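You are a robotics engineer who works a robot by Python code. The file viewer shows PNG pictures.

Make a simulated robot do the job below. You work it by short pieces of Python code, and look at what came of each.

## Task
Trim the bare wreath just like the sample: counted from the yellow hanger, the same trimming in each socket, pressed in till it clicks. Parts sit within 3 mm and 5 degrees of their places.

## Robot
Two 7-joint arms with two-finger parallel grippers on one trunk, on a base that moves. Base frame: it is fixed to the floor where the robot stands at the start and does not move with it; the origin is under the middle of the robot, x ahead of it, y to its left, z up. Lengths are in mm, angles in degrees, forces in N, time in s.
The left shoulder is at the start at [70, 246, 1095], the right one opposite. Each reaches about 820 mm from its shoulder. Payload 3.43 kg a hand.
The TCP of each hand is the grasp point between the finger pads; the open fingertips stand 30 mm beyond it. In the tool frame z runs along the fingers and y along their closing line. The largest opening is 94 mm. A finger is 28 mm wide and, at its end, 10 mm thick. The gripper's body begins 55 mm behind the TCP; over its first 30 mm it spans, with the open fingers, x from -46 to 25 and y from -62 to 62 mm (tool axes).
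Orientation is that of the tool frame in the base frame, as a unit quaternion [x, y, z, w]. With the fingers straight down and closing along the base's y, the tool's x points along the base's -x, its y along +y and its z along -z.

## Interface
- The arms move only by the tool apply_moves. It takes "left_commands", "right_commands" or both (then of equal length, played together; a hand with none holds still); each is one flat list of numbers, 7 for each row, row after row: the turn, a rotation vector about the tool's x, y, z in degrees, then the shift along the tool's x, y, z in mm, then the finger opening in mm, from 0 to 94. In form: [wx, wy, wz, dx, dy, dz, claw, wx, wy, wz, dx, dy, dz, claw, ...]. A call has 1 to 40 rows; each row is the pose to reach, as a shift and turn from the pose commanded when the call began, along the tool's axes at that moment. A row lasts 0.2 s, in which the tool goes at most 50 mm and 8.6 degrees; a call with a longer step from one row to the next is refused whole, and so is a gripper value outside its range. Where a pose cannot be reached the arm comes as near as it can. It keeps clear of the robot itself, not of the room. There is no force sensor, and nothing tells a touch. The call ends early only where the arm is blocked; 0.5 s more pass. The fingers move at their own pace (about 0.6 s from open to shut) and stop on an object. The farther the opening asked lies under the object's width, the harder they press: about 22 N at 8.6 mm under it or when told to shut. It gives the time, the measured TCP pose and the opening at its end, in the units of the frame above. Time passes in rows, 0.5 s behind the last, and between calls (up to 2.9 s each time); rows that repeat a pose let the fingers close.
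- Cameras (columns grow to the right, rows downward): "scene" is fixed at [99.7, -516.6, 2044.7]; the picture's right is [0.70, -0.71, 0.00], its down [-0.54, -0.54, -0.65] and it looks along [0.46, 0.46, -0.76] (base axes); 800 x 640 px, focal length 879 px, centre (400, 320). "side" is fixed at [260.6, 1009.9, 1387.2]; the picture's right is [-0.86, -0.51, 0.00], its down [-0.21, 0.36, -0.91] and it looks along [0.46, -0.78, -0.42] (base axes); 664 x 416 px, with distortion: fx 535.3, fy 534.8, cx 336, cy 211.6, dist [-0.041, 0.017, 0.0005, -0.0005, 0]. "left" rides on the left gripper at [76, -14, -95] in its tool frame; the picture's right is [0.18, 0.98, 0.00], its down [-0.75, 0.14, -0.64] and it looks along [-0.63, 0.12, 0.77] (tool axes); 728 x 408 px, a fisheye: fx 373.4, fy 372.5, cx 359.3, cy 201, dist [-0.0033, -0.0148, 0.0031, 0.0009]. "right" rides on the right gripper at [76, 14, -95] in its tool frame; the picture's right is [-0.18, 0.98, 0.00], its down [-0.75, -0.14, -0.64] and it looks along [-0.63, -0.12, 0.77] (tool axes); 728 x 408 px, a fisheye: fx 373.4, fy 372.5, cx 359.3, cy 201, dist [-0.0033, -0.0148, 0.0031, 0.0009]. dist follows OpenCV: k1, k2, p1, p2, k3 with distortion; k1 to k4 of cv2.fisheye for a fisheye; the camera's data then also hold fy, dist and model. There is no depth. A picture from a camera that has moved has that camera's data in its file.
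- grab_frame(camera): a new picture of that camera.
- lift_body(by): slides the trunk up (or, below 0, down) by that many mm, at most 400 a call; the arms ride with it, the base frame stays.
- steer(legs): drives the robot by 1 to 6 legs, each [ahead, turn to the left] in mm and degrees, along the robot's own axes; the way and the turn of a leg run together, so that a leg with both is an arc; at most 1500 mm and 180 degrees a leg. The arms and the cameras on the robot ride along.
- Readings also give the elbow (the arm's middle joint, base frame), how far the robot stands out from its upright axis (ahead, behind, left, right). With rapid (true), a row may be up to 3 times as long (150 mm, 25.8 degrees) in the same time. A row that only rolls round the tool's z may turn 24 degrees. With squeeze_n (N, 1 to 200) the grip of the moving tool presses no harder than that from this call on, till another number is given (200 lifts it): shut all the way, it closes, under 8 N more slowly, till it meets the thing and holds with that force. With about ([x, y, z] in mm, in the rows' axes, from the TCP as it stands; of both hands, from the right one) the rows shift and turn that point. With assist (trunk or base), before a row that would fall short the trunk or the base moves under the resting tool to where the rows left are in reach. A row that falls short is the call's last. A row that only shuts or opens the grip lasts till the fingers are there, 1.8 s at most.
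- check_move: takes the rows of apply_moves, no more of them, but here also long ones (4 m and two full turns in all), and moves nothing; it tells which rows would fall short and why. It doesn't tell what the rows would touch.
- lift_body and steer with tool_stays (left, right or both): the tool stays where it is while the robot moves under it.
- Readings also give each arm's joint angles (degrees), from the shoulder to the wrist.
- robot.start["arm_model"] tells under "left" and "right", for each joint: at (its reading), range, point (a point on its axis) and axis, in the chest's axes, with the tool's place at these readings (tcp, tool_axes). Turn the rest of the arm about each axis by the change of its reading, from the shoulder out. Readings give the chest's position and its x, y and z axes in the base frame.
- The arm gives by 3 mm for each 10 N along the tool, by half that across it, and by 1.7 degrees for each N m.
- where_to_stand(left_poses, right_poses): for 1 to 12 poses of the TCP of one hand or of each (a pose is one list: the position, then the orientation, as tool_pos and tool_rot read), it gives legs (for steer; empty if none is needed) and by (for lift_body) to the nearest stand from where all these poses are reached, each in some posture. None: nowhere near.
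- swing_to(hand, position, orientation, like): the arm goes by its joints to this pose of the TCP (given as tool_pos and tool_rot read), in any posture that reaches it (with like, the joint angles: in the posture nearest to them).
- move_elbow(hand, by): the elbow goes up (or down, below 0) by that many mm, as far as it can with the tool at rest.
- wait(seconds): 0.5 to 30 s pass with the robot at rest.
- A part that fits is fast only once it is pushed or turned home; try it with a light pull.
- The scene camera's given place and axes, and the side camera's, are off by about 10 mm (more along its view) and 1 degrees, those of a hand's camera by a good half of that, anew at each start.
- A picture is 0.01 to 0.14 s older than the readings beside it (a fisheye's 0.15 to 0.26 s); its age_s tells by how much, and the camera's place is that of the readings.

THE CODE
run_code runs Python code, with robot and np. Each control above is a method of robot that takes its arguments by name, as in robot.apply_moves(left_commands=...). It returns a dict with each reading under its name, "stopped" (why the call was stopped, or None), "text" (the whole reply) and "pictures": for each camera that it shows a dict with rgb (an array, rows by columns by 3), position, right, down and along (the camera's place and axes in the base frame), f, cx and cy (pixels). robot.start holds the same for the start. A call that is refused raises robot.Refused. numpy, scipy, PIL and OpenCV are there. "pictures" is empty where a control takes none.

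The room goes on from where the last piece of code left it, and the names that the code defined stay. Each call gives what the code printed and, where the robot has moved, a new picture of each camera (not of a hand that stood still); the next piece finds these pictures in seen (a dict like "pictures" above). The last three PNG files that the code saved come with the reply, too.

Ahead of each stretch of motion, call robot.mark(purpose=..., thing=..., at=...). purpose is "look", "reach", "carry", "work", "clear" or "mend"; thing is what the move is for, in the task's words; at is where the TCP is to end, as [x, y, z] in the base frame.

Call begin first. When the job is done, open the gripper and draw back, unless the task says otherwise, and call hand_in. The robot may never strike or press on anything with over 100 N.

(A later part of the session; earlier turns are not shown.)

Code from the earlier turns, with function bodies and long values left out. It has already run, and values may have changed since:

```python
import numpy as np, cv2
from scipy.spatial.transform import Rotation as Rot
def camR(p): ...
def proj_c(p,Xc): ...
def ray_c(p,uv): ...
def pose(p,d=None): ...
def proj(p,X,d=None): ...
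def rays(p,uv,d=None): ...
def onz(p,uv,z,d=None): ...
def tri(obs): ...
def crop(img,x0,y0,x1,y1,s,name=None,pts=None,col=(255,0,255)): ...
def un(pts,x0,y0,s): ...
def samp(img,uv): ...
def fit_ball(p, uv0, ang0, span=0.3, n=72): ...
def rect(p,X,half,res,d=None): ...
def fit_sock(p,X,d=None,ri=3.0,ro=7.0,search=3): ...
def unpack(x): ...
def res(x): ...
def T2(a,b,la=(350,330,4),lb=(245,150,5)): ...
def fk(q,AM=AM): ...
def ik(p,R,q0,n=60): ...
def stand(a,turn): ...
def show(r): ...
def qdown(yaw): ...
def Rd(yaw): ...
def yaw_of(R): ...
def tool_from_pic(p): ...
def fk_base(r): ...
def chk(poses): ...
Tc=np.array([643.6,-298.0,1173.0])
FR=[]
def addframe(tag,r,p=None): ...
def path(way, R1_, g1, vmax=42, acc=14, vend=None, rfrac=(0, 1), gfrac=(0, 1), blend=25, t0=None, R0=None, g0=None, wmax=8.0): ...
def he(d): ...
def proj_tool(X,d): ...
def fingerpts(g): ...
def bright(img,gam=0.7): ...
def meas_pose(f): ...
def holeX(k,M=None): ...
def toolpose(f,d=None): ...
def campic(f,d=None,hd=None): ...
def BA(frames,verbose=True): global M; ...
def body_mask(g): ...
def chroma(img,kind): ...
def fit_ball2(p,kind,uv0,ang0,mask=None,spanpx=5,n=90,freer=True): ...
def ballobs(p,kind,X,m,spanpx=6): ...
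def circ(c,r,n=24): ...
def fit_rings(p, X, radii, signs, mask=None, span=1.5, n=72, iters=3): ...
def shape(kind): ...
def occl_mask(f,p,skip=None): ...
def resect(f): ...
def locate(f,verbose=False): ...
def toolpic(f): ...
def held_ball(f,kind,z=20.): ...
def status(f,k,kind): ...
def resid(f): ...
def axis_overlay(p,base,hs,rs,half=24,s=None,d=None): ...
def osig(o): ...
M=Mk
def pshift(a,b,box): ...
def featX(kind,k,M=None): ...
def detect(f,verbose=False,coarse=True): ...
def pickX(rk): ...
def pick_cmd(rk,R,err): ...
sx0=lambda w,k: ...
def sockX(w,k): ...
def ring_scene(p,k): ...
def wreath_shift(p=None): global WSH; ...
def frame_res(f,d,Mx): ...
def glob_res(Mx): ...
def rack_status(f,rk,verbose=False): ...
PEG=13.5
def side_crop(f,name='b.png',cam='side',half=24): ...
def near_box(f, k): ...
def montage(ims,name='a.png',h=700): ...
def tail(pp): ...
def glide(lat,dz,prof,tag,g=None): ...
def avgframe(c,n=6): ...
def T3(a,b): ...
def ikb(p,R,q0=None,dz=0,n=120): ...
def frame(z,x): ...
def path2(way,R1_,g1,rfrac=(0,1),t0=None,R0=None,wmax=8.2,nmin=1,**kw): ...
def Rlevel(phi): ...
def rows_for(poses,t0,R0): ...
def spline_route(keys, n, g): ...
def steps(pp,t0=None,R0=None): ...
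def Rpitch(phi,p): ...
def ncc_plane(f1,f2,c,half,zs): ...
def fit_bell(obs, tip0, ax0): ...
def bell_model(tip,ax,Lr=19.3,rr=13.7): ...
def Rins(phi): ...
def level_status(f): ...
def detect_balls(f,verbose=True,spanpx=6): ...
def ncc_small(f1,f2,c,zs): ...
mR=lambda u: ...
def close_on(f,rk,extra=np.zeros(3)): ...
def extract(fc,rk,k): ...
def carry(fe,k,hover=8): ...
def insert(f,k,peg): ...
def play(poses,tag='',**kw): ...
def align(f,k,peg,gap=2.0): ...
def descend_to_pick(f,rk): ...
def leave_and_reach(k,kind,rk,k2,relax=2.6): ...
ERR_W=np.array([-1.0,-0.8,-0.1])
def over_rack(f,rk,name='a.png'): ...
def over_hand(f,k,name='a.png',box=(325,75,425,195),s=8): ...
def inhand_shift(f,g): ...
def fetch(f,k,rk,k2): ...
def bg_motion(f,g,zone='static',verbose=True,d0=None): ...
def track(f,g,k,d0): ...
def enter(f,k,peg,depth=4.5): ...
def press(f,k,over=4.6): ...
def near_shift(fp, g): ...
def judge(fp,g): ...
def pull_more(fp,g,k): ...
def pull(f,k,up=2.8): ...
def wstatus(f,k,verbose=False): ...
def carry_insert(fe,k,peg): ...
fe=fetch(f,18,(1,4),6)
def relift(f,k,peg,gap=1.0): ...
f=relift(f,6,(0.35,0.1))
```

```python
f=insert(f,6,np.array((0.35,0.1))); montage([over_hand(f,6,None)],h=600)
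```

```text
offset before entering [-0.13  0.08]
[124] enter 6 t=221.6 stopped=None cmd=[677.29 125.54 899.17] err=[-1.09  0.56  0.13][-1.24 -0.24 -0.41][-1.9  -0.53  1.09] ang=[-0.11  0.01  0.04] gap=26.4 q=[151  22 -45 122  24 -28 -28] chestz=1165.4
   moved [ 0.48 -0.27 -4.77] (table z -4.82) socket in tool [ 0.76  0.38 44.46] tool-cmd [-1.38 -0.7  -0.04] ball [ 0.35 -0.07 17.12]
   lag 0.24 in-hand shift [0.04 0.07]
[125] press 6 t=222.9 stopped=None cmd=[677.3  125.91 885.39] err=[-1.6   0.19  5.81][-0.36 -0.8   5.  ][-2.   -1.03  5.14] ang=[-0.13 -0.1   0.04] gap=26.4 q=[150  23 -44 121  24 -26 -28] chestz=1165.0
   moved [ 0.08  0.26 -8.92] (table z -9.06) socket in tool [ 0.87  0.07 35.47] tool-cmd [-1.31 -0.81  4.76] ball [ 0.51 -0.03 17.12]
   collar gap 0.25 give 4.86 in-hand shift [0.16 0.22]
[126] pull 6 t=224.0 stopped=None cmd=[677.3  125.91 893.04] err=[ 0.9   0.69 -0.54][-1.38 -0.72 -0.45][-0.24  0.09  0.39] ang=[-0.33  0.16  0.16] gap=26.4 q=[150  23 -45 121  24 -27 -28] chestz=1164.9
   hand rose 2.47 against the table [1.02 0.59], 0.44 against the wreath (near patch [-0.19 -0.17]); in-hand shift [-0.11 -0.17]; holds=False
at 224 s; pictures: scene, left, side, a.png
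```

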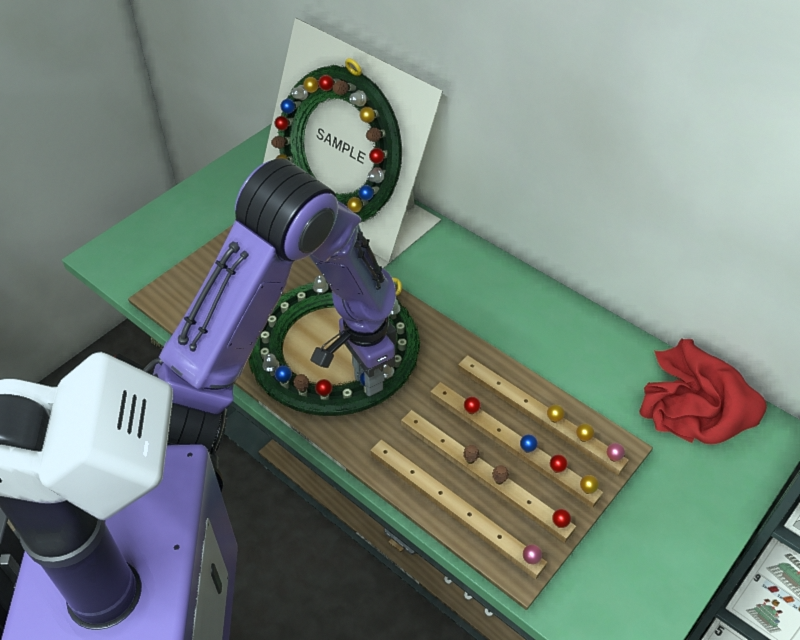

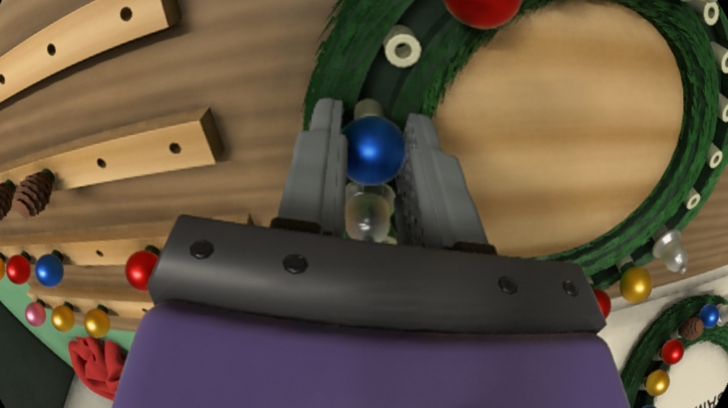

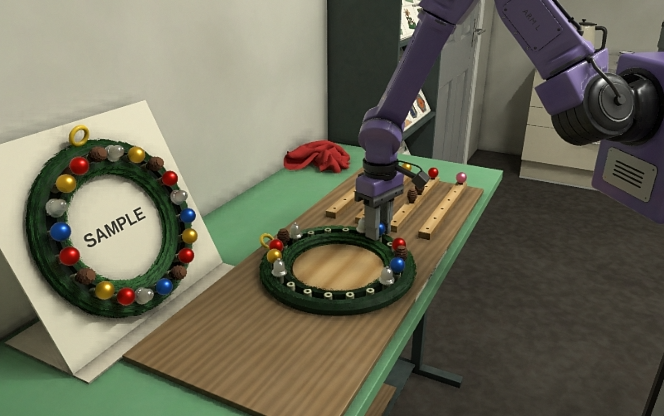

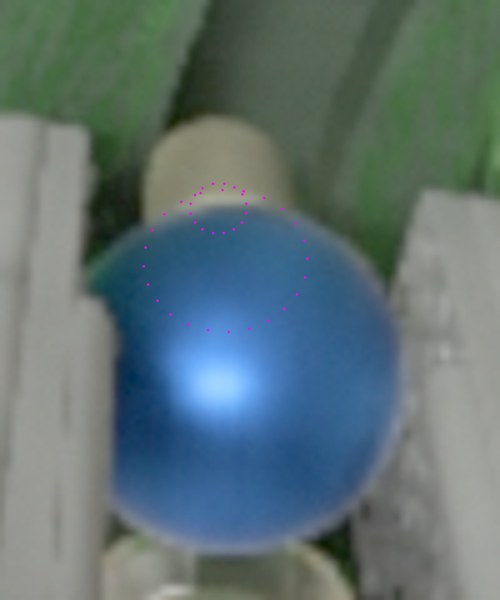

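```python
def judge(fp,g):
    g['where']='wreath'; g['wsh']=fp['wsh']; t0,R0=toolpose(fp); tm,Rm=toolpose(g,np.zeros(6)); g['d']=np.r_[t0-tm,np.degrees(Rot.from_matrix(R0@Rm.T).as_rotvec())]
    a=bg_motion(fp,g,'static',False); b=bg_motion(fp,g,'wreath',False); h=inhand_shift(fp,g); s=pshift(fp['p']['rgb'],g['p']['rgb'],(330,10,440,92))
    g['rise']=a[2]; g['rel']=b[2]; g['ok']=bool(abs(b[2])<max(0.4,0.25*a[2]) and abs(h[1])<0.6 and abs(s[1])<0.35)
    print(f"   hand rose {a[2]:.2f} against the table {a[:2]}, {b[2]:.2f} against the wreath (near patch {s}); in-hand shift {h}; holds={g['ok']}"); return g
f=judge(FR[125],f)
fe=fetch(f,6,(3,3),7)
```

```text
hand rose 2.47 against the table [1.02 0.59], 0.44 against the wreath (near patch [-0.19 -0.17]); in-hand shift [-0.11 -0.17]; holds=True
[127] open t=225.0 stopped=None cmd=[677.3  125.91 889.27] err=[ 0.3  -0.11  1.83][-0.93 -0.14 -0.39][-0.95 -0.    1.76] ang=[-0.03 -0.23  0.04] gap=42.7 q=[150  23 -45 122  24 -26 -28] chestz=1164.9
[128] over rack (3, 3) t=228.6 stopped=None cmd=[ 846.36 -132.62  899.21] err=[-0.96  1.22  0.19][-1.72 -0.19 -0.63][-1.97  0.36  0.68] ang=[ 0.11 -0.03  0.  ] gap=42.7 q=[116  12 -19  62  32 -64   1] chestz=1165.0
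   wreath shift: too few sockets seen
   n=6 rms=0.05 sg=[0.12 0.1  0.13] base in tool [-1.31 -0.06 52.16] tool-cmd [-2.    0.41 -0.54] tilt [ 0.11 -0.07 -0.05]
[129] at (3, 3) t=229.9 stopped=None cmd=[ 846.98 -133.11  883.42] err=[-1.08  0.01 -0.12][-2.02 -0.51 -1.62][-0.96 -0.41  0.66] ang=[ 0.11 -0.03  0.14] gap=42.7 q=[113  12 -18  61  32 -62   1] chestz=1165.0
   n=6 rms=0.06 sg=[0.09 0.08 0.12] base in tool [ 0.43  0.37 35.91] tool-cmd [-1.38 -0.36 -1.  ] tilt [ 0.12 -0.11 -0.02]
[130] closed (3, 3) t=231.3 stopped=None cmd=[ 847.1  -132.91  883.89] err=[ 0.7  -0.89 -0.29][-0.97 -1.34 -1.64][-1.   -1.53  0.18] ang=[ 0.    0.   -0.11] gap=26.4 q=[113  12 -18  60  32 -63   1] chestz=1165.0
   n=5 rms=0.04 sg=[0.1  0.1  0.13] base in tool [ 1.31  0.61 36.17] tool-cmd [-0.86 -1.24 -1.21] tilt [ 0.14 -0.06 -0.05]
[131] out of (3, 3) t=232.9 stopped=None cmd=[ 847.1  -132.91  907.89] err=[-1.1   1.01 -0.49][-1.82  0.81 -0.53][-1.57  0.06  0.35] ang=[ 0.    0.   -0.11] gap=26.4 q=[116  11 -20  62  34 -65   1] chestz=1164.5
   in-hand shift [ 0.23 -0.7 ]
   ball in hand [ 1.27  0.11 18.07] [ 0.61  0.28 19.16] 0.82
   base in hand [ 1.31  0.29 36.17]
at 233 s; pictures: scene, left, side, a.png
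```

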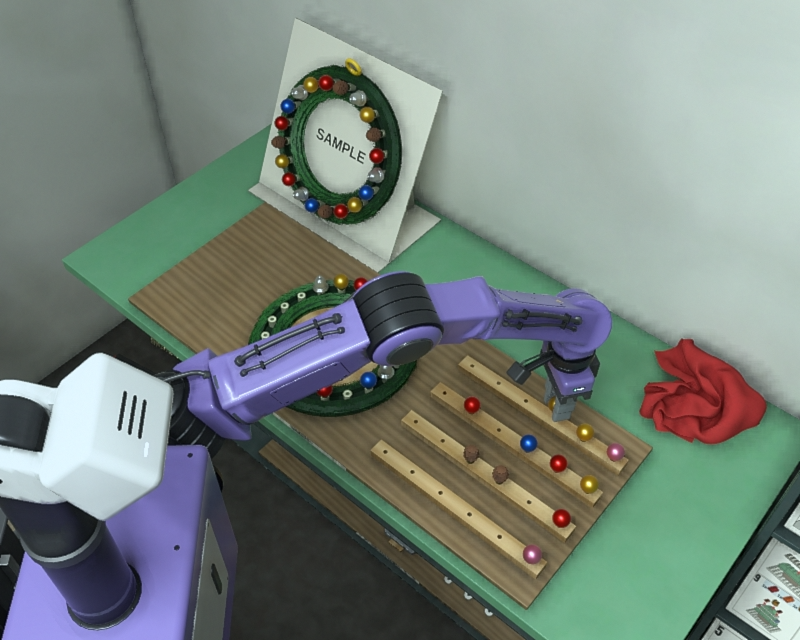

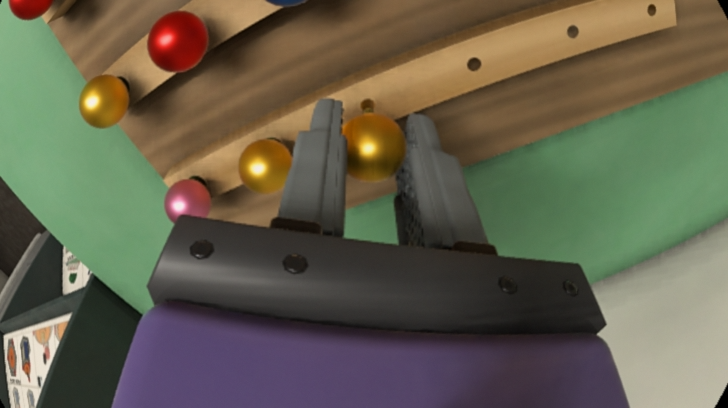

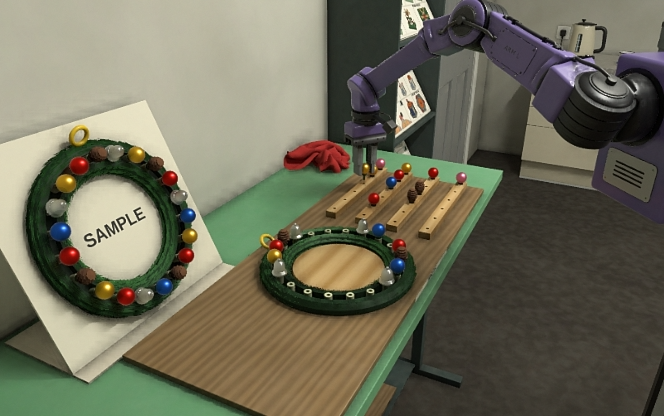

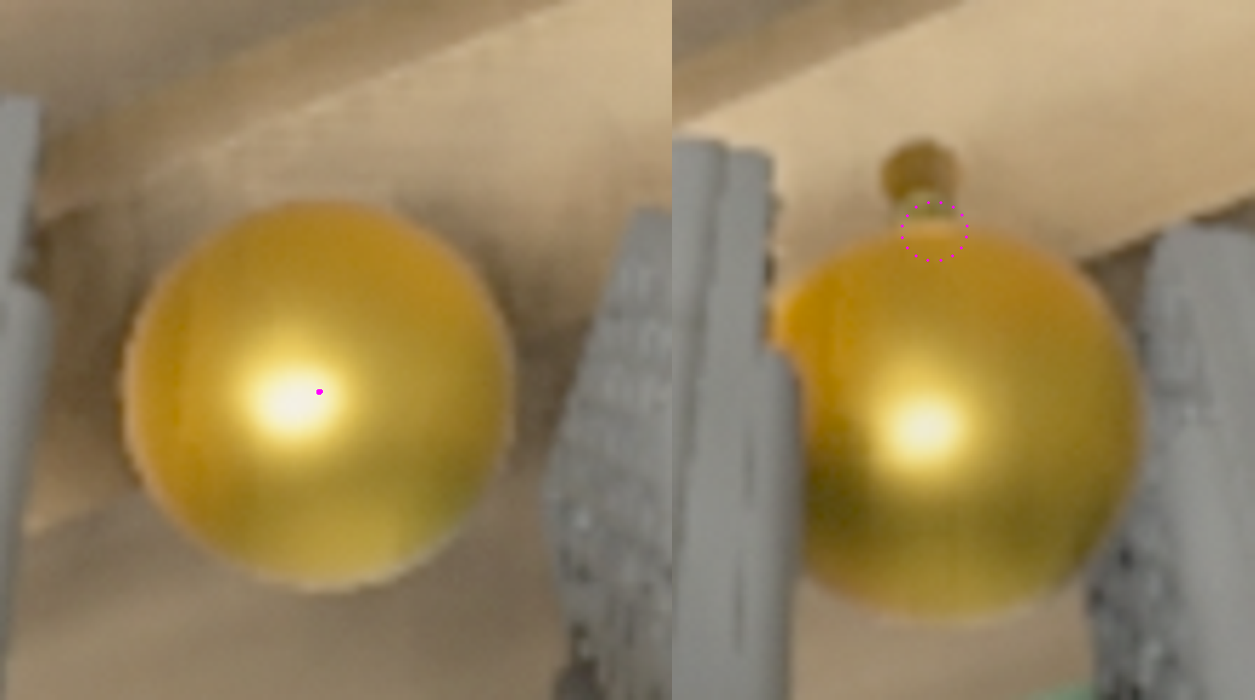

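```python
f=carry_insert(fe,7,(1.2,0.0))
```

```text
[132] over 7 t=236.4 stopped=None cmd=[642.57 139.57 912.44] err=[-2.17 -0.27 -0.04][-2.06 -0.32  0.06][-2.81 -0.74  1.28] ang=[ 0.    0.   -0.11] gap=26.4 q=[160  21 -50 130  13 -25 -41] chestz=1164.7
   n=8 [('s', 7), ('s', 13), ('s', 14), ('s', 15), ('s', 16), ('p', 8), ('p', 19), ('p', 18)] rms=0.10 sg=[0.19 0.15 0.34] socket in tool [-0.82  1.52 59.18] tool-cmd [-3.47 -0.91  1.4 ] ball [ 0.57 -0.3  18.07]
   in-hand shift [ 0.08 -0.11] elbow [493.4, 101.9, 1403.7]
STOP: check the grip
at 236 s; pictures: scene, left, side, a.png
```

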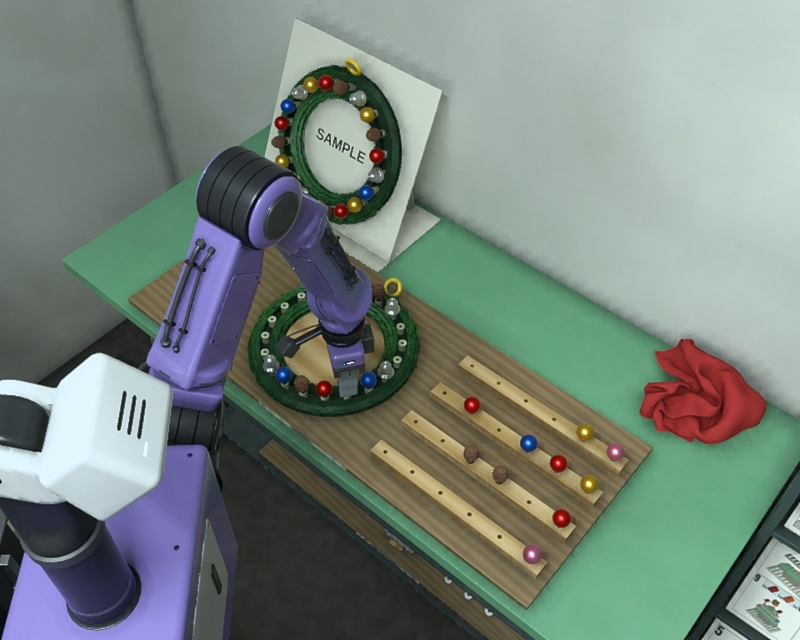

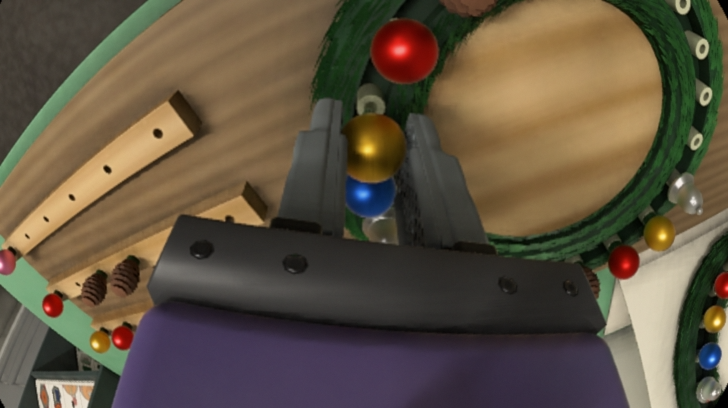

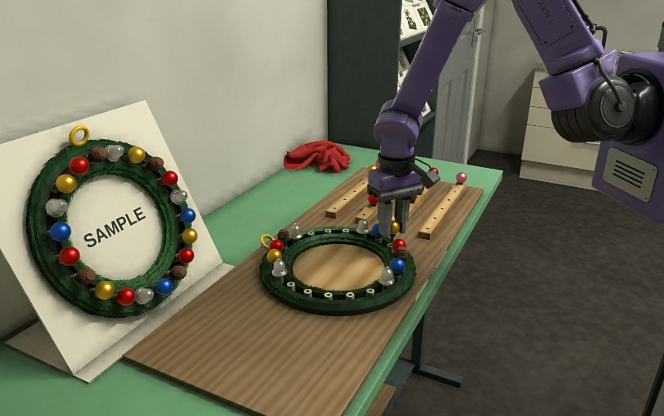

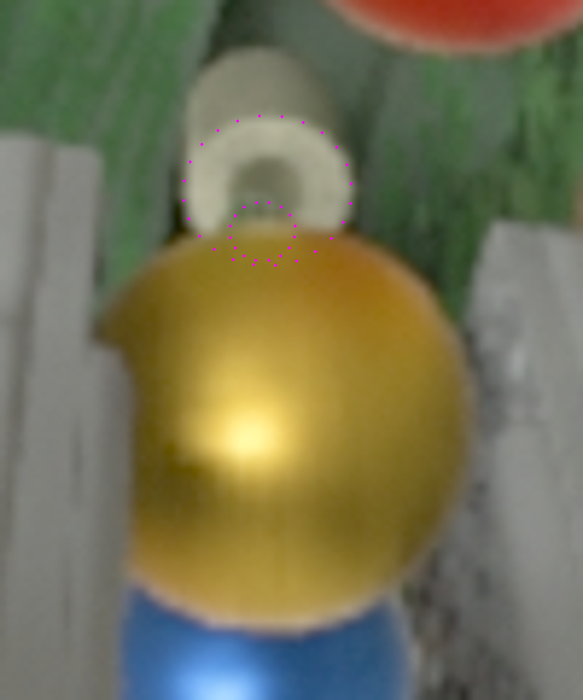

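```python
f=insert(f,7,np.array((1.05,0.0))); montage([over_hand(f,7,None)],h=600)
```

```text
[133] aligned 7 t=237.5 stopped=None cmd=[644.14 139.83 905.77] err=[-0.24 -0.43  2.73][-1.68 -0.61  1.01][-0.45 -0.22  2.34] ang=[ 0.    0.   -0.11] gap=26.4 q=[159  22 -49 129  13 -24 -41] chestz=1164.7
   n=7 [('s', 7), ('s', 14), ('s', 15), ('s', 16), ('p', 8), ('p', 19), ('p', 18)] rms=0.09 sg=[0.17 0.13 0.35] socket in tool [ 1.59 -0.58 51.81] tool-cmd [-1.9  -0.59  0.71] ball [ 0.38 -0.28 18.07]
   offset before entering [ 0.54 -0.58]
[134] enter 7 t=238.9 stopped=None cmd=[643.49 139.67 899.62] err=[-0.39 -0.27  1.08][-1.26 -1.65 -0.58][-0.76 -0.24  1.32] ang=[ 0.11 -0.03 -0.11] gap=26.4 q=[158  23 -49 129  12 -23 -42] chestz=1164.7
   moved [-0.63 -0.41 -5.84] (table z -5.92) socket in tool [ 1.25  0.18 45.93] tool-cmd [-1.88 -0.85  0.98] ball [ 0.36 -0.32 18.07]
   lag 0.76 in-hand shift [ 0.1  -0.05]
[135] press 7 t=240.2 stopped=None cmd=[643.48 139.6  886.34] err=[ 0.62 -0.4   4.96][-1.22  0.12  5.29][-0.37  0.02  5.47] ang=[ 0.16 -0.28  0.11] gap=26.4 q=[156  25 -48 128  12 -21 -42] chestz=1164.8
   moved [-0.1   0.31 -9.17] (table z -9.19) socket in tool [ 1.14 -0.04 36.75] tool-cmd [-1.97 -0.46  5.08] ball [ 1.2   0.09 18.07]
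   collar gap 0.58 give 5.18 in-hand shift [-0.01  0.37]
[136] pull 7 t=241.3 stopped=None cmd=[643.48 139.6  894.32] err=[ 0.42  0.4  -1.12][-0.59  0.72 -1.  ][ 0.75  0.21 -0.33] ang=[-0.11  0.03  0.  ] gap=26.4 q=[157  25 -48 128  12 -22 -42] chestz=1164.7
   hand rose 1.36 against the table [0.49 0.12], -0.02 against the wreath (near patch [-0.15 -0.16]); in-hand shift [-0.17 -0.08]; holds=True
at 241 s; pictures: scene, left, side, a.png
```

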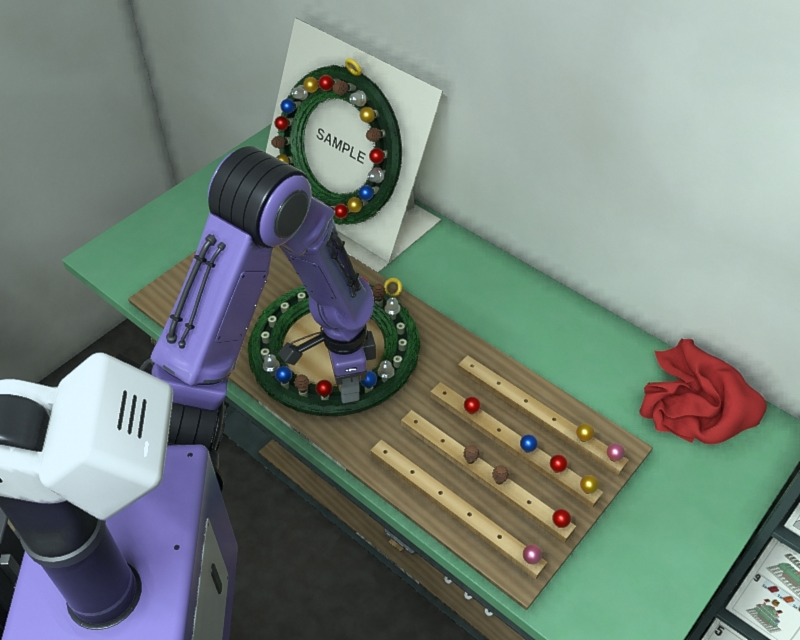

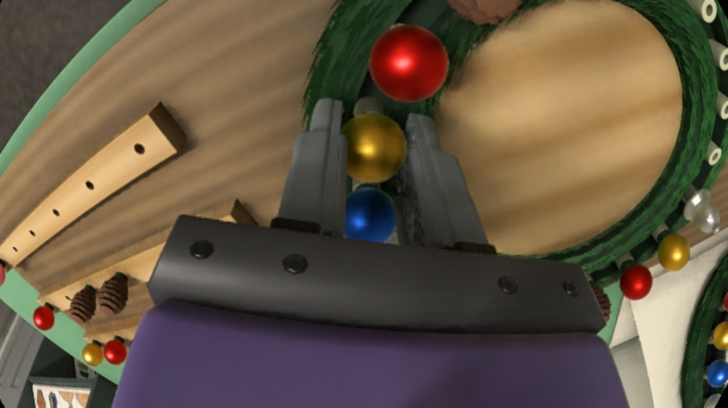

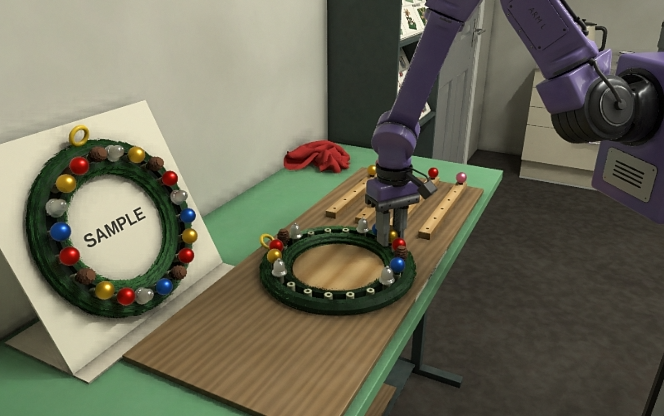

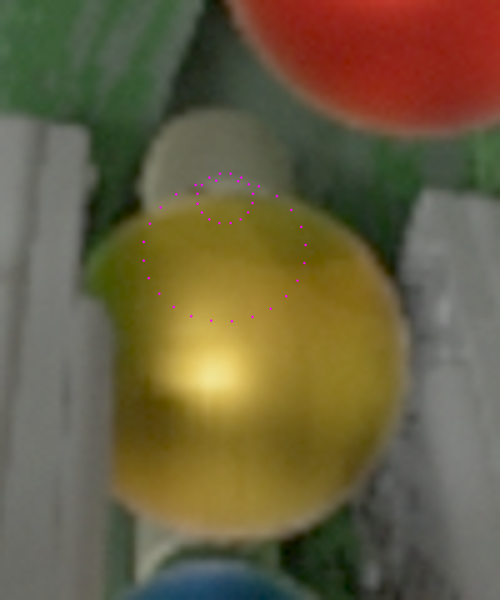

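```python
def carry_insert(fe,k,peg):
    f=carry(fe,k); ims=[over_hand(f,k,None)]; sh=np.abs(inhand_shift(fe,f)).max()
    moved=(np.abs(f['ball']-fe['ball']).max()>0.5 and sh>1.0) if 'ball' in fe else sh>2.5
    if abs(f['r']['left_finger_gap']-fe['r']['left_finger_gap'])>0.6 or moved or len(f['ob'])<3 or f['sg'][:2].max()>0.35: print('STOP: check the grip'); montage(ims); return f
    f=insert(f,k,np.array(peg)); ims.append(over_hand(f,k,None)); montage(ims,h=600); return f
fe=fetch(f,7,(2,3),16)
```

```text
[137] open t=242.0 stopped=None cmd=[643.48 139.6  891.67] err=[-0.88  1.    0.83][-0.57  1.95 -1.37][-0.09  1.44  0.19] ang=[-0.11  0.03  0.  ] gap=42.4 q=[157  25 -48 128  12 -22 -42] chestz=1164.8
[138] over rack (2, 3) t=245.6 stopped=None cmd=[ 772.13 -137.52  899.21] err=[-0.83  0.22 -0.41][-0.85 -0.27 -0.54][ 0.36 -0.63 -0.98] ang=[0.04 0.34 0.03] gap=42.4 q=[125   2 -21  84  37 -52  12] chestz=1164.4
   wreath shift: too few sockets seen
   n=9 rms=0.08 sg=[0.1  0.08 0.11] base in tool [-0.09  0.65 51.61] tool-cmd [-0.9  -0.79 -1.09] tilt [-0.05  0.26 -0.09]
[139] at (2, 3) t=246.8 stopped=None cmd=[ 772.3  -137.19  883.75] err=[-0.5  -1.11 -1.05][-1.87 -1.6  -0.72][-0.13 -0.64 -0.48] ang=[0.04 0.34 0.03] gap=42.4 q=[123   3 -21  84  37 -50  11] chestz=1164.4
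   n=8 rms=0.09 sg=[0.09 0.08 0.1 ] base in tool [-0.06  0.98 36.89] tool-cmd [-1.14 -1.5  -0.35] tilt [ 0.02  0.33 -0.07]
[140] closed (2, 3) t=248.2 stopped=None cmd=[ 772.47 -136.49  883.44] err=[-0.17 -1.51 -1.04][-1.56 -2.06 -0.73][ 0.13 -0.79 -0.68] ang=[0.04 0.34 0.03] gap=26.5 q=[123   3 -21  84  37 -50  11] chestz=1164.4
   n=8 rms=0.06 sg=[0.08 0.09 0.09] base in tool [ 0.23  0.26 35.94] tool-cmd [-0.87 -1.55 -0.98] tilt [-0.02  0.31 -0.09]
[141] out of (2, 3) t=249.6 stopped=None cmd=[ 772.47 -136.49  907.44] err=[-0.17  0.49 -1.84][-2.22  0.44 -1.71][ 0.26  1.43 -1.73] ang=[-0.09  0.24  0.03] gap=26.5 q=[126   2 -22  85  39 -53  11] chestz=1164.9
   in-hand shift [ 0.35 -0.29]
   ball in hand [ 0.03 -0.   17.84] [ 1.84 -0.47 14.9 ] 0.7
   base in hand [ 0.23  0.15 35.94]
at 250 s; pictures: scene, left, side, a.png
```

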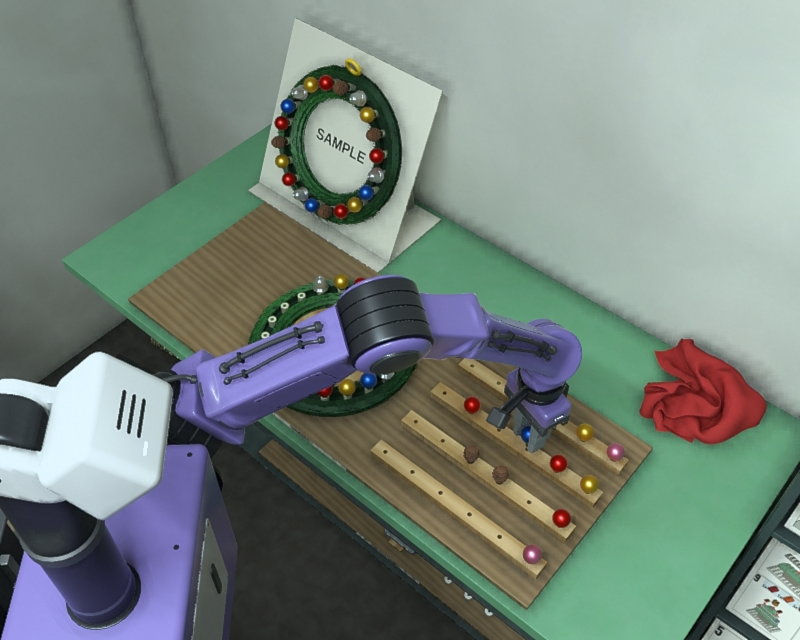

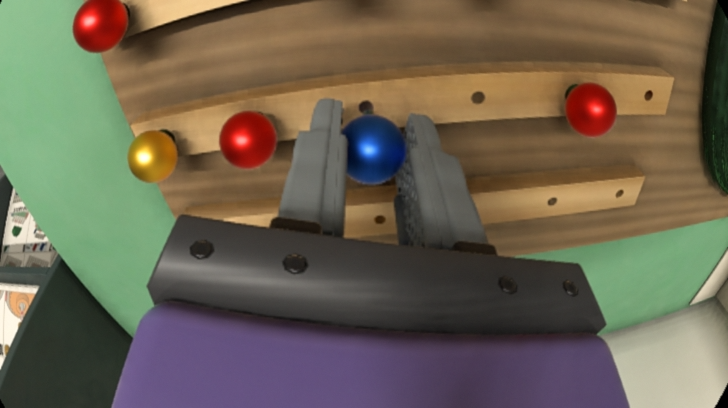

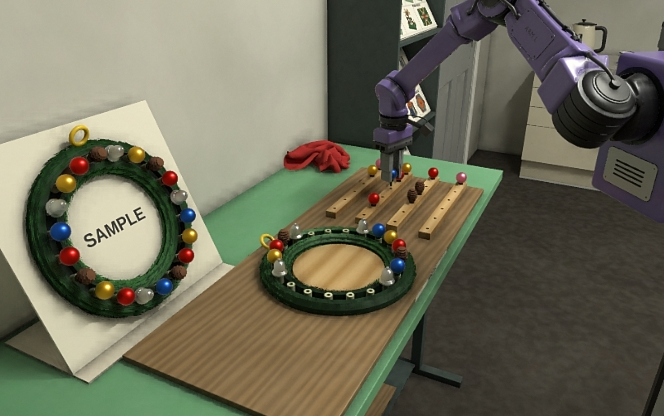

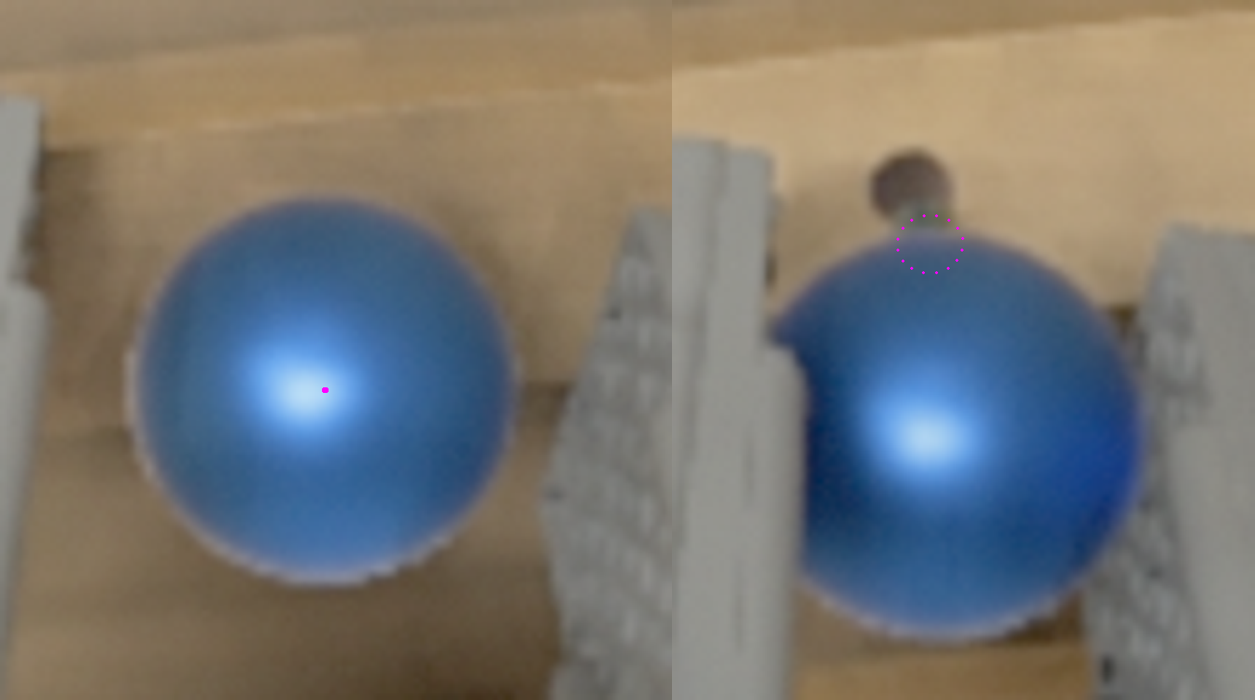

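```python
f=carry_insert(fe,16,(0.25,0.0))
```

```text
[142] over 16 t=253.9 stopped=None cmd=[733.15 358.81 912.21] err=[-0.55  0.09 -0.11][-0.75 -1.21 -0.05][0.89 0.02 2.16] ang=[ 0.1  -0.13 -0.09] gap=26.5 q=[154  45 -71  88  30 -50 -46] chestz=1165.7
   n=5 [('s', 2), ('s', 3), ('s', 4), ('s', 15), ('s', 16)] rms=0.07 sg=[0.14 0.1  0.33] socket in tool [-0.61  0.49 58.17] tool-cmd [-1.96 -1.08  0.62] ball [ 0.49  0.05 17.84]
   in-hand shift [-1.2  -0.51] elbow [549.2, 187.6, 1325.4]
[143] aligned 16 t=255.0 stopped=None cmd=[733.58 358.94 905.88] err=[-0.68  0.06  0.52][-1.31  0.51 -1.38][1.11 0.39 1.84] ang=[ 0.1  -0.13 -0.09] gap=26.5 q=[154  46 -70  88  30 -50 -46] chestz=1165.7
   n=4 [('s', 2), ('s', 3), ('s', 4), ('s', 15)] rms=0.02 sg=[0.14 0.11 0.46] socket in tool [ 0.   -0.48 51.35] tool-cmd [-1.61 -0.32  0.14] ball [ 0.47  0.   17.84]
   offset before entering [-0.25 -0.48]
[144] enter 16 t=256.3 stopped=None cmd=[733.69 358.5  899.62] err=[-0.09 -0.5  -0.32][-1.79 -1.46 -0.6 ][0.78 0.17 1.32] ang=[ 0.21 -0.14  0.04] gap=26.5 q=[153  47 -70  88  30 -49 -46] chestz=1165.8
   moved [-0.23 -0.71 -6.4 ] (table z -6.34) socket in tool [-0.04  0.26 44.98] tool-cmd [-1.95 -0.59  0.03] ball [ 0.56 -0.01 17.84]
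   lag 0.04 in-hand shift [-0.04 -0.05]
[145] press 16 t=257.6 stopped=None cmd=[733.87 358.52 886.11] err=[-0.77  0.38  5.39][-2.23 -0.88  4.95][-0.22 -0.46  4.28] ang=[ 0.21 -0.14 -0.09] gap=26.5 q=[152  48 -69  87  29 -48 -46] chestz=1164.1
   moved [ 0.67  0.06 -8.9 ] (table z -9.06) socket in tool [ 0.51 -0.05 36.  ] tool-cmd [-1.45 -0.55  4.55] ball [ 0.66  0.02 17.84]
   collar gap 0.05 give 4.65 in-hand shift [0.06 0.07]
[146] pull 16 t=258.8 stopped=None cmd=[733.87 358.52 893.56] err=[ 0.13 -0.42 -1.06][ 0.39 -1.44 -2.14][ 0.67 -0.51 -1.06] ang=[ 0.21 -0.14 -0.09] gap=26.5 q=[153  48 -69  87  29 -48 -46] chestz=1164.5
   hand rose 0.75 against the table [ 0.25 -0.04], 0.01 against the wreath (near patch [ 0.12 -0.06]); in-hand shift [-0.05 -0.05]; holds=True
at 259 s; pictures: scene, left, side, a.png
```

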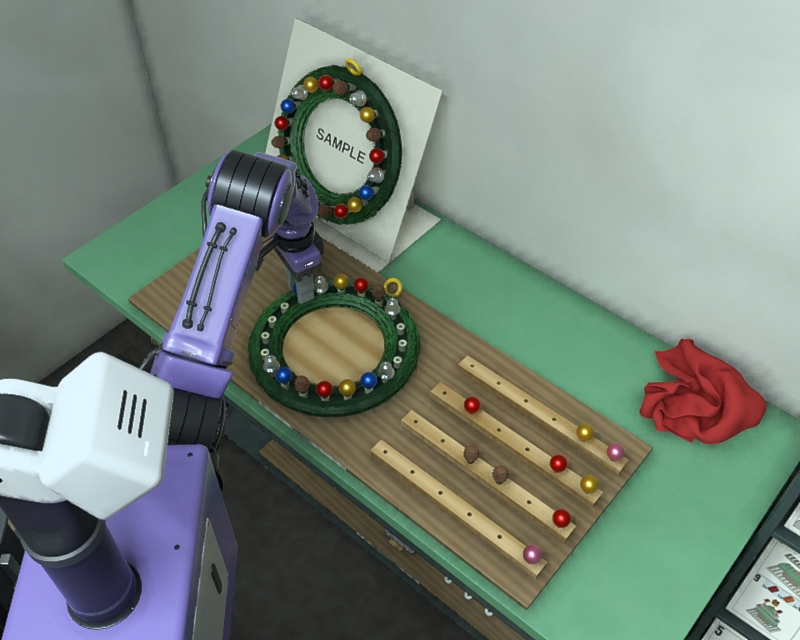

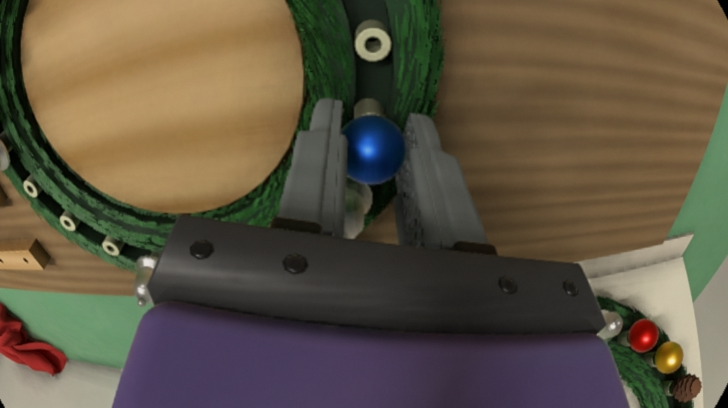

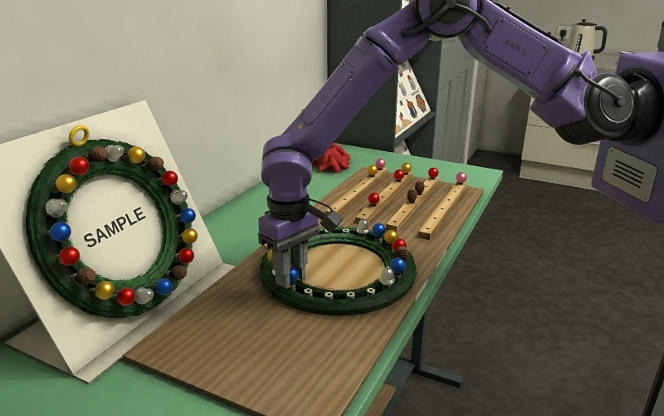

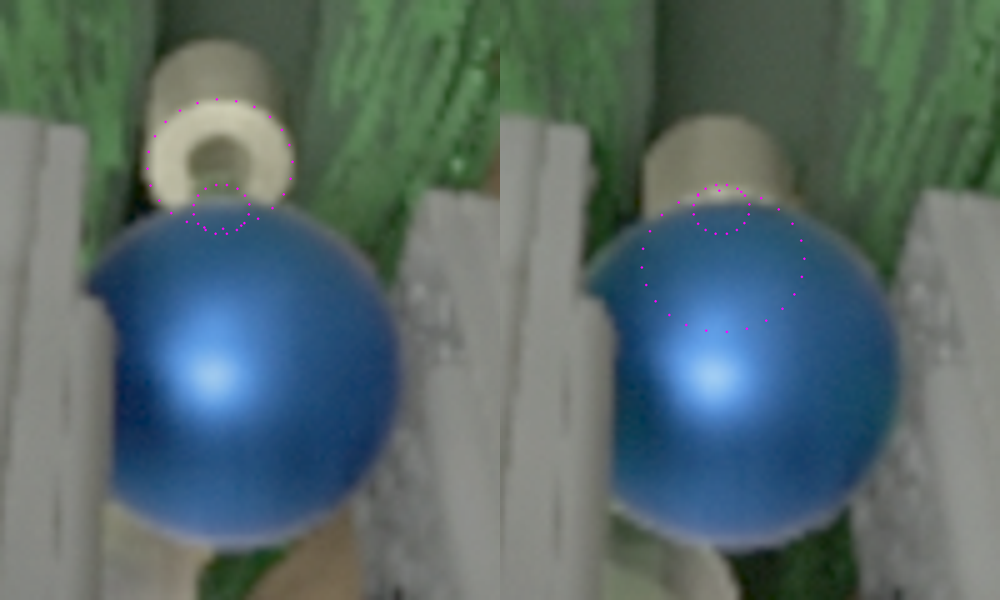

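```python
fe=fetch(f,16,(1,5),15)
```

```text
[147] open t=259.6 stopped=None cmd=[733.87 358.52 891.51] err=[0.63 0.08 0.59][ 0.21 -0.54 -1.76][ 0.44 -0.46 -0.09] ang=[-0.09  0.24 -0.09] gap=42.5 q=[153  48 -69  87  29 -49 -46] chestz=1164.6
[148] over rack (1, 5) t=264.4 stopped=None cmd=[ 704.6  -254.26  899.21] err=[-0.7  -0.54 -0.21][-1.03 -1.15 -1.1 ][-2.18  0.07 -0.88] ang=[-0.23  0.11 -0.05] gap=42.5 q=[124 -12 -15  82  42 -54  44] chestz=1164.8
   wreath shift [1.36 0.26 0.51] n 3 rms 0.07
   n=9 rms=0.06 sg=[0.17 0.1  0.27] base in tool [-1.01  0.45 52.32] tool-cmd [-1.87 -0.57 -0.37] tilt [-0.19  0.01 -0.06]
[149] at (1, 5) t=265.9 stopped=None cmd=[ 705.19 -253.98  883.32] err=[-1.19 -0.12 -1.02][-1.39 -1.55 -2.48][-0.8   0.17 -1.32] ang=[-0.23  0.11 -0.05] gap=42.5 q=[121 -12 -15  81  41 -53  43] chestz=1164.8
   n=7 rms=0.04 sg=[0.15 0.09 0.25] base in tool [ 0.99  0.48 35.82] tool-cmd [-0.45 -0.79 -0.98] tilt [-0.22  0.03 -0.04]
[150] closed (1, 5) t=267.2 stopped=None cmd=[ 705.17 -253.65  883.86] err=[ 0.43 -0.65 -0.66][-1.64 -1.91 -0.12][-0.36 -0.69 -0.03] ang=[-0.23  0.11 -0.05] gap=26.4 q=[122 -12 -15  81  41 -53  44] chestz=1164.8
   n=8 rms=0.06 sg=[0.15 0.14 0.29] base in tool [ 0.35  0.02 36.34] tool-cmd [-1.12 -0.71 -1.  ] tilt [-0.2   0.01 -0.11]
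[151] out of (1, 5) t=268.6 stopped=None cmd=[ 705.17 -253.65  907.86] err=[ 0.03 -0.55  0.84][-0.14 -1.27 -1.04][ 0.02  0.39 -0.29] ang=[-0.12  0.11 -0.05] gap=26.4 q=[125 -12 -15  82  41 -56  45] chestz=1164.8
   in-hand shift [ 0.2  -0.23]
   ball in hand [ 0.38  0.32 18.24] [-0.05  0.43 18.95] 0.78
   base in hand [ 0.35  0.05 36.34]
at 269 s; pictures: scene, left, side, a.png
```

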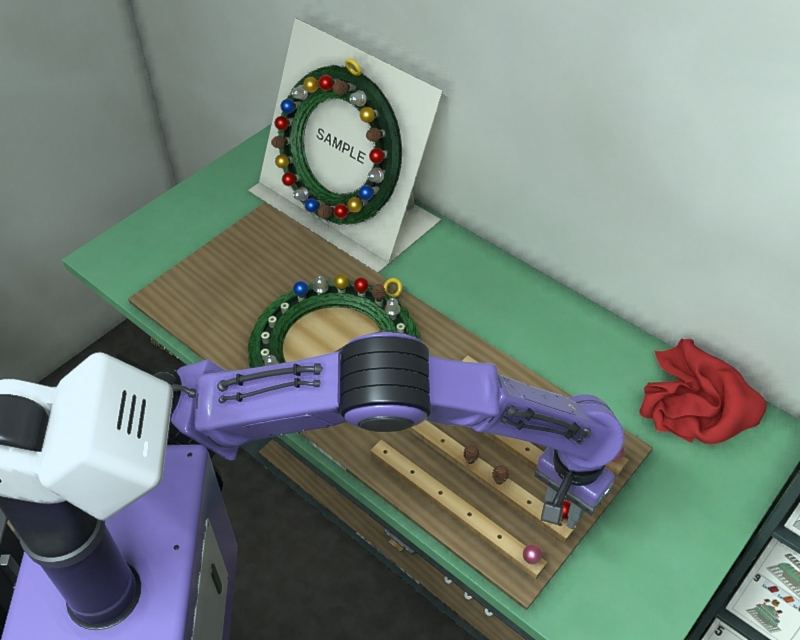

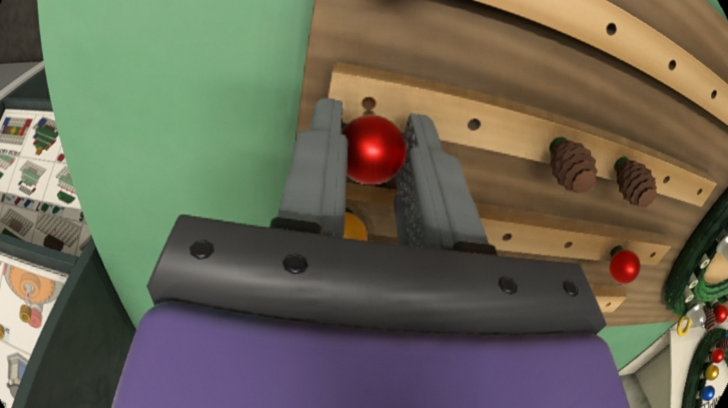

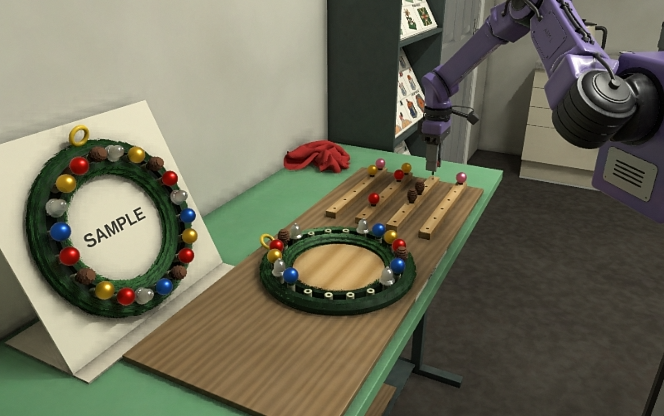

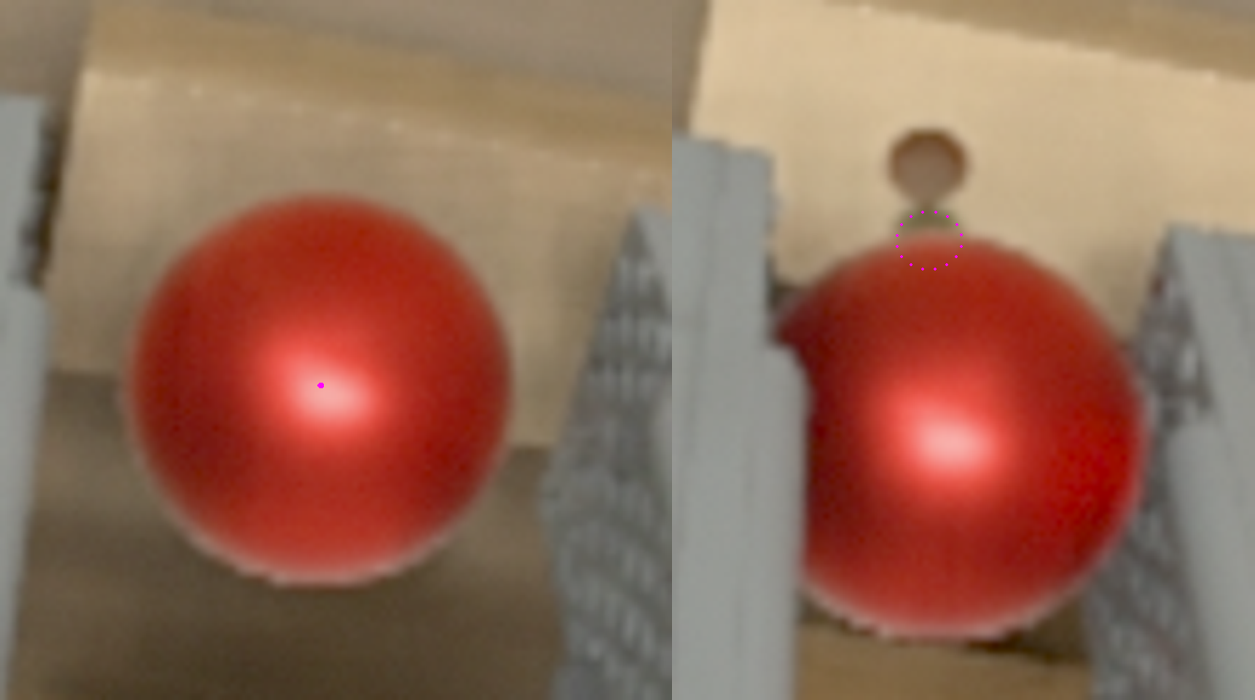

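```python
f=carry_insert(fe,15,(0.3,0.05))
```

```text
[152] over 15 t=273.8 stopped=None cmd=[697.03 361.69 912.61] err=[-0.33 -1.89 -1.01][-1.26 -1.63 -1.43][-1.11 -1.54 -0.84] ang=[-0.12  0.11  0.06] gap=26.4 q=[152  41 -75  96  40 -48 -39] chestz=1164.6
   n=5 [('s', 2), ('s', 3), ('s', 4), ('s', 14), ('s', 15)] rms=0.06 sg=[0.13 0.12 0.32] socket in tool [ 0.22  1.32 57.57] tool-cmd [-0.97 -1.96 -0.37] ball [ 0.26  0.22 18.24]
   in-hand shift [-3.18 -1.66] elbow [547.1, 170.8, 1335.1]
[153] aligned 15 t=274.8 stopped=None cmd=[697.04 362.32 906.73] err=[-0.94 -1.62  0.07][-1.61 -0.   -1.42][-0.49  0.29 -0.38] ang=[-0.23  0.11 -0.05] gap=26.4 q=[152  42 -75  96  40 -48 -39] chestz=1164.6
   n=4 [('s', 2), ('s', 3), ('s', 4), ('s', 14)] rms=0.03 sg=[0.13 0.14 0.47] socket in tool [-0.05 -0.66 51.12] tool-cmd [-1.4  -0.58 -0.95] ball [ 0.28  0.22 18.24]
   offset before entering [-0.35 -0.71]
[154] enter 15 t=276.1 stopped=None cmd=[697.37 361.72 900.45] err=[-0.27  0.48  1.65][-0.71  1.67 -0.52][-0.68  0.94  0.69] ang=[-0.23  0.11 -0.05] gap=26.4 q=[152  43 -74  95  39 -47 -39] chestz=1164.6
   moved [ 0.65 -0.49 -4.65] (table z -4.65) socket in tool [ 0.54 -0.13 46.47] tool-cmd [-1.09 -0.46  0.69] ball [ 0.25  0.2  18.24]
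   lag 1.13 in-hand shift [ 0.03 -0.07]
[155] press 15 t=277.4 stopped=None cmd=[697.27 361.6  886.51] err=[-0.67  0.2   5.49][-1.51  0.61  3.39][-0.88  0.52  4.68] ang=[ 0.    0.   -0.05] gap=26.4 q=[151  45 -73  94  39 -46 -40] chestz=1164.9
   moved [ -0.11  -0.3  -10.29] (table z -10.41) socket in tool [ 0.48 -0.02 36.12] tool-cmd [-1.09 -0.65  4.28] ball [ 0.29  0.1  18.24]
   collar gap -0.22 give 4.38 in-hand shift [0.15 0.14]
[156] pull 15 t=278.5 stopped=None cmd=[697.27 361.6  893.68] err=[-0.97  1.1  -0.88][-0.38 -0.23 -0.66][-0.2   0.69  0.06] ang=[0.11 0.12 0.06] gap=26.4 q=[151  44 -73  95  39 -46 -40] chestz=1165.3
   hand rose 1.46 against the table [0.26 0.12], 0.24 against the wreath (near patch [ 0.14 -0.04]); in-hand shift [ 0.05 -0.12]; holds=True
at 279 s; pictures: scene, left, side, a.png
```

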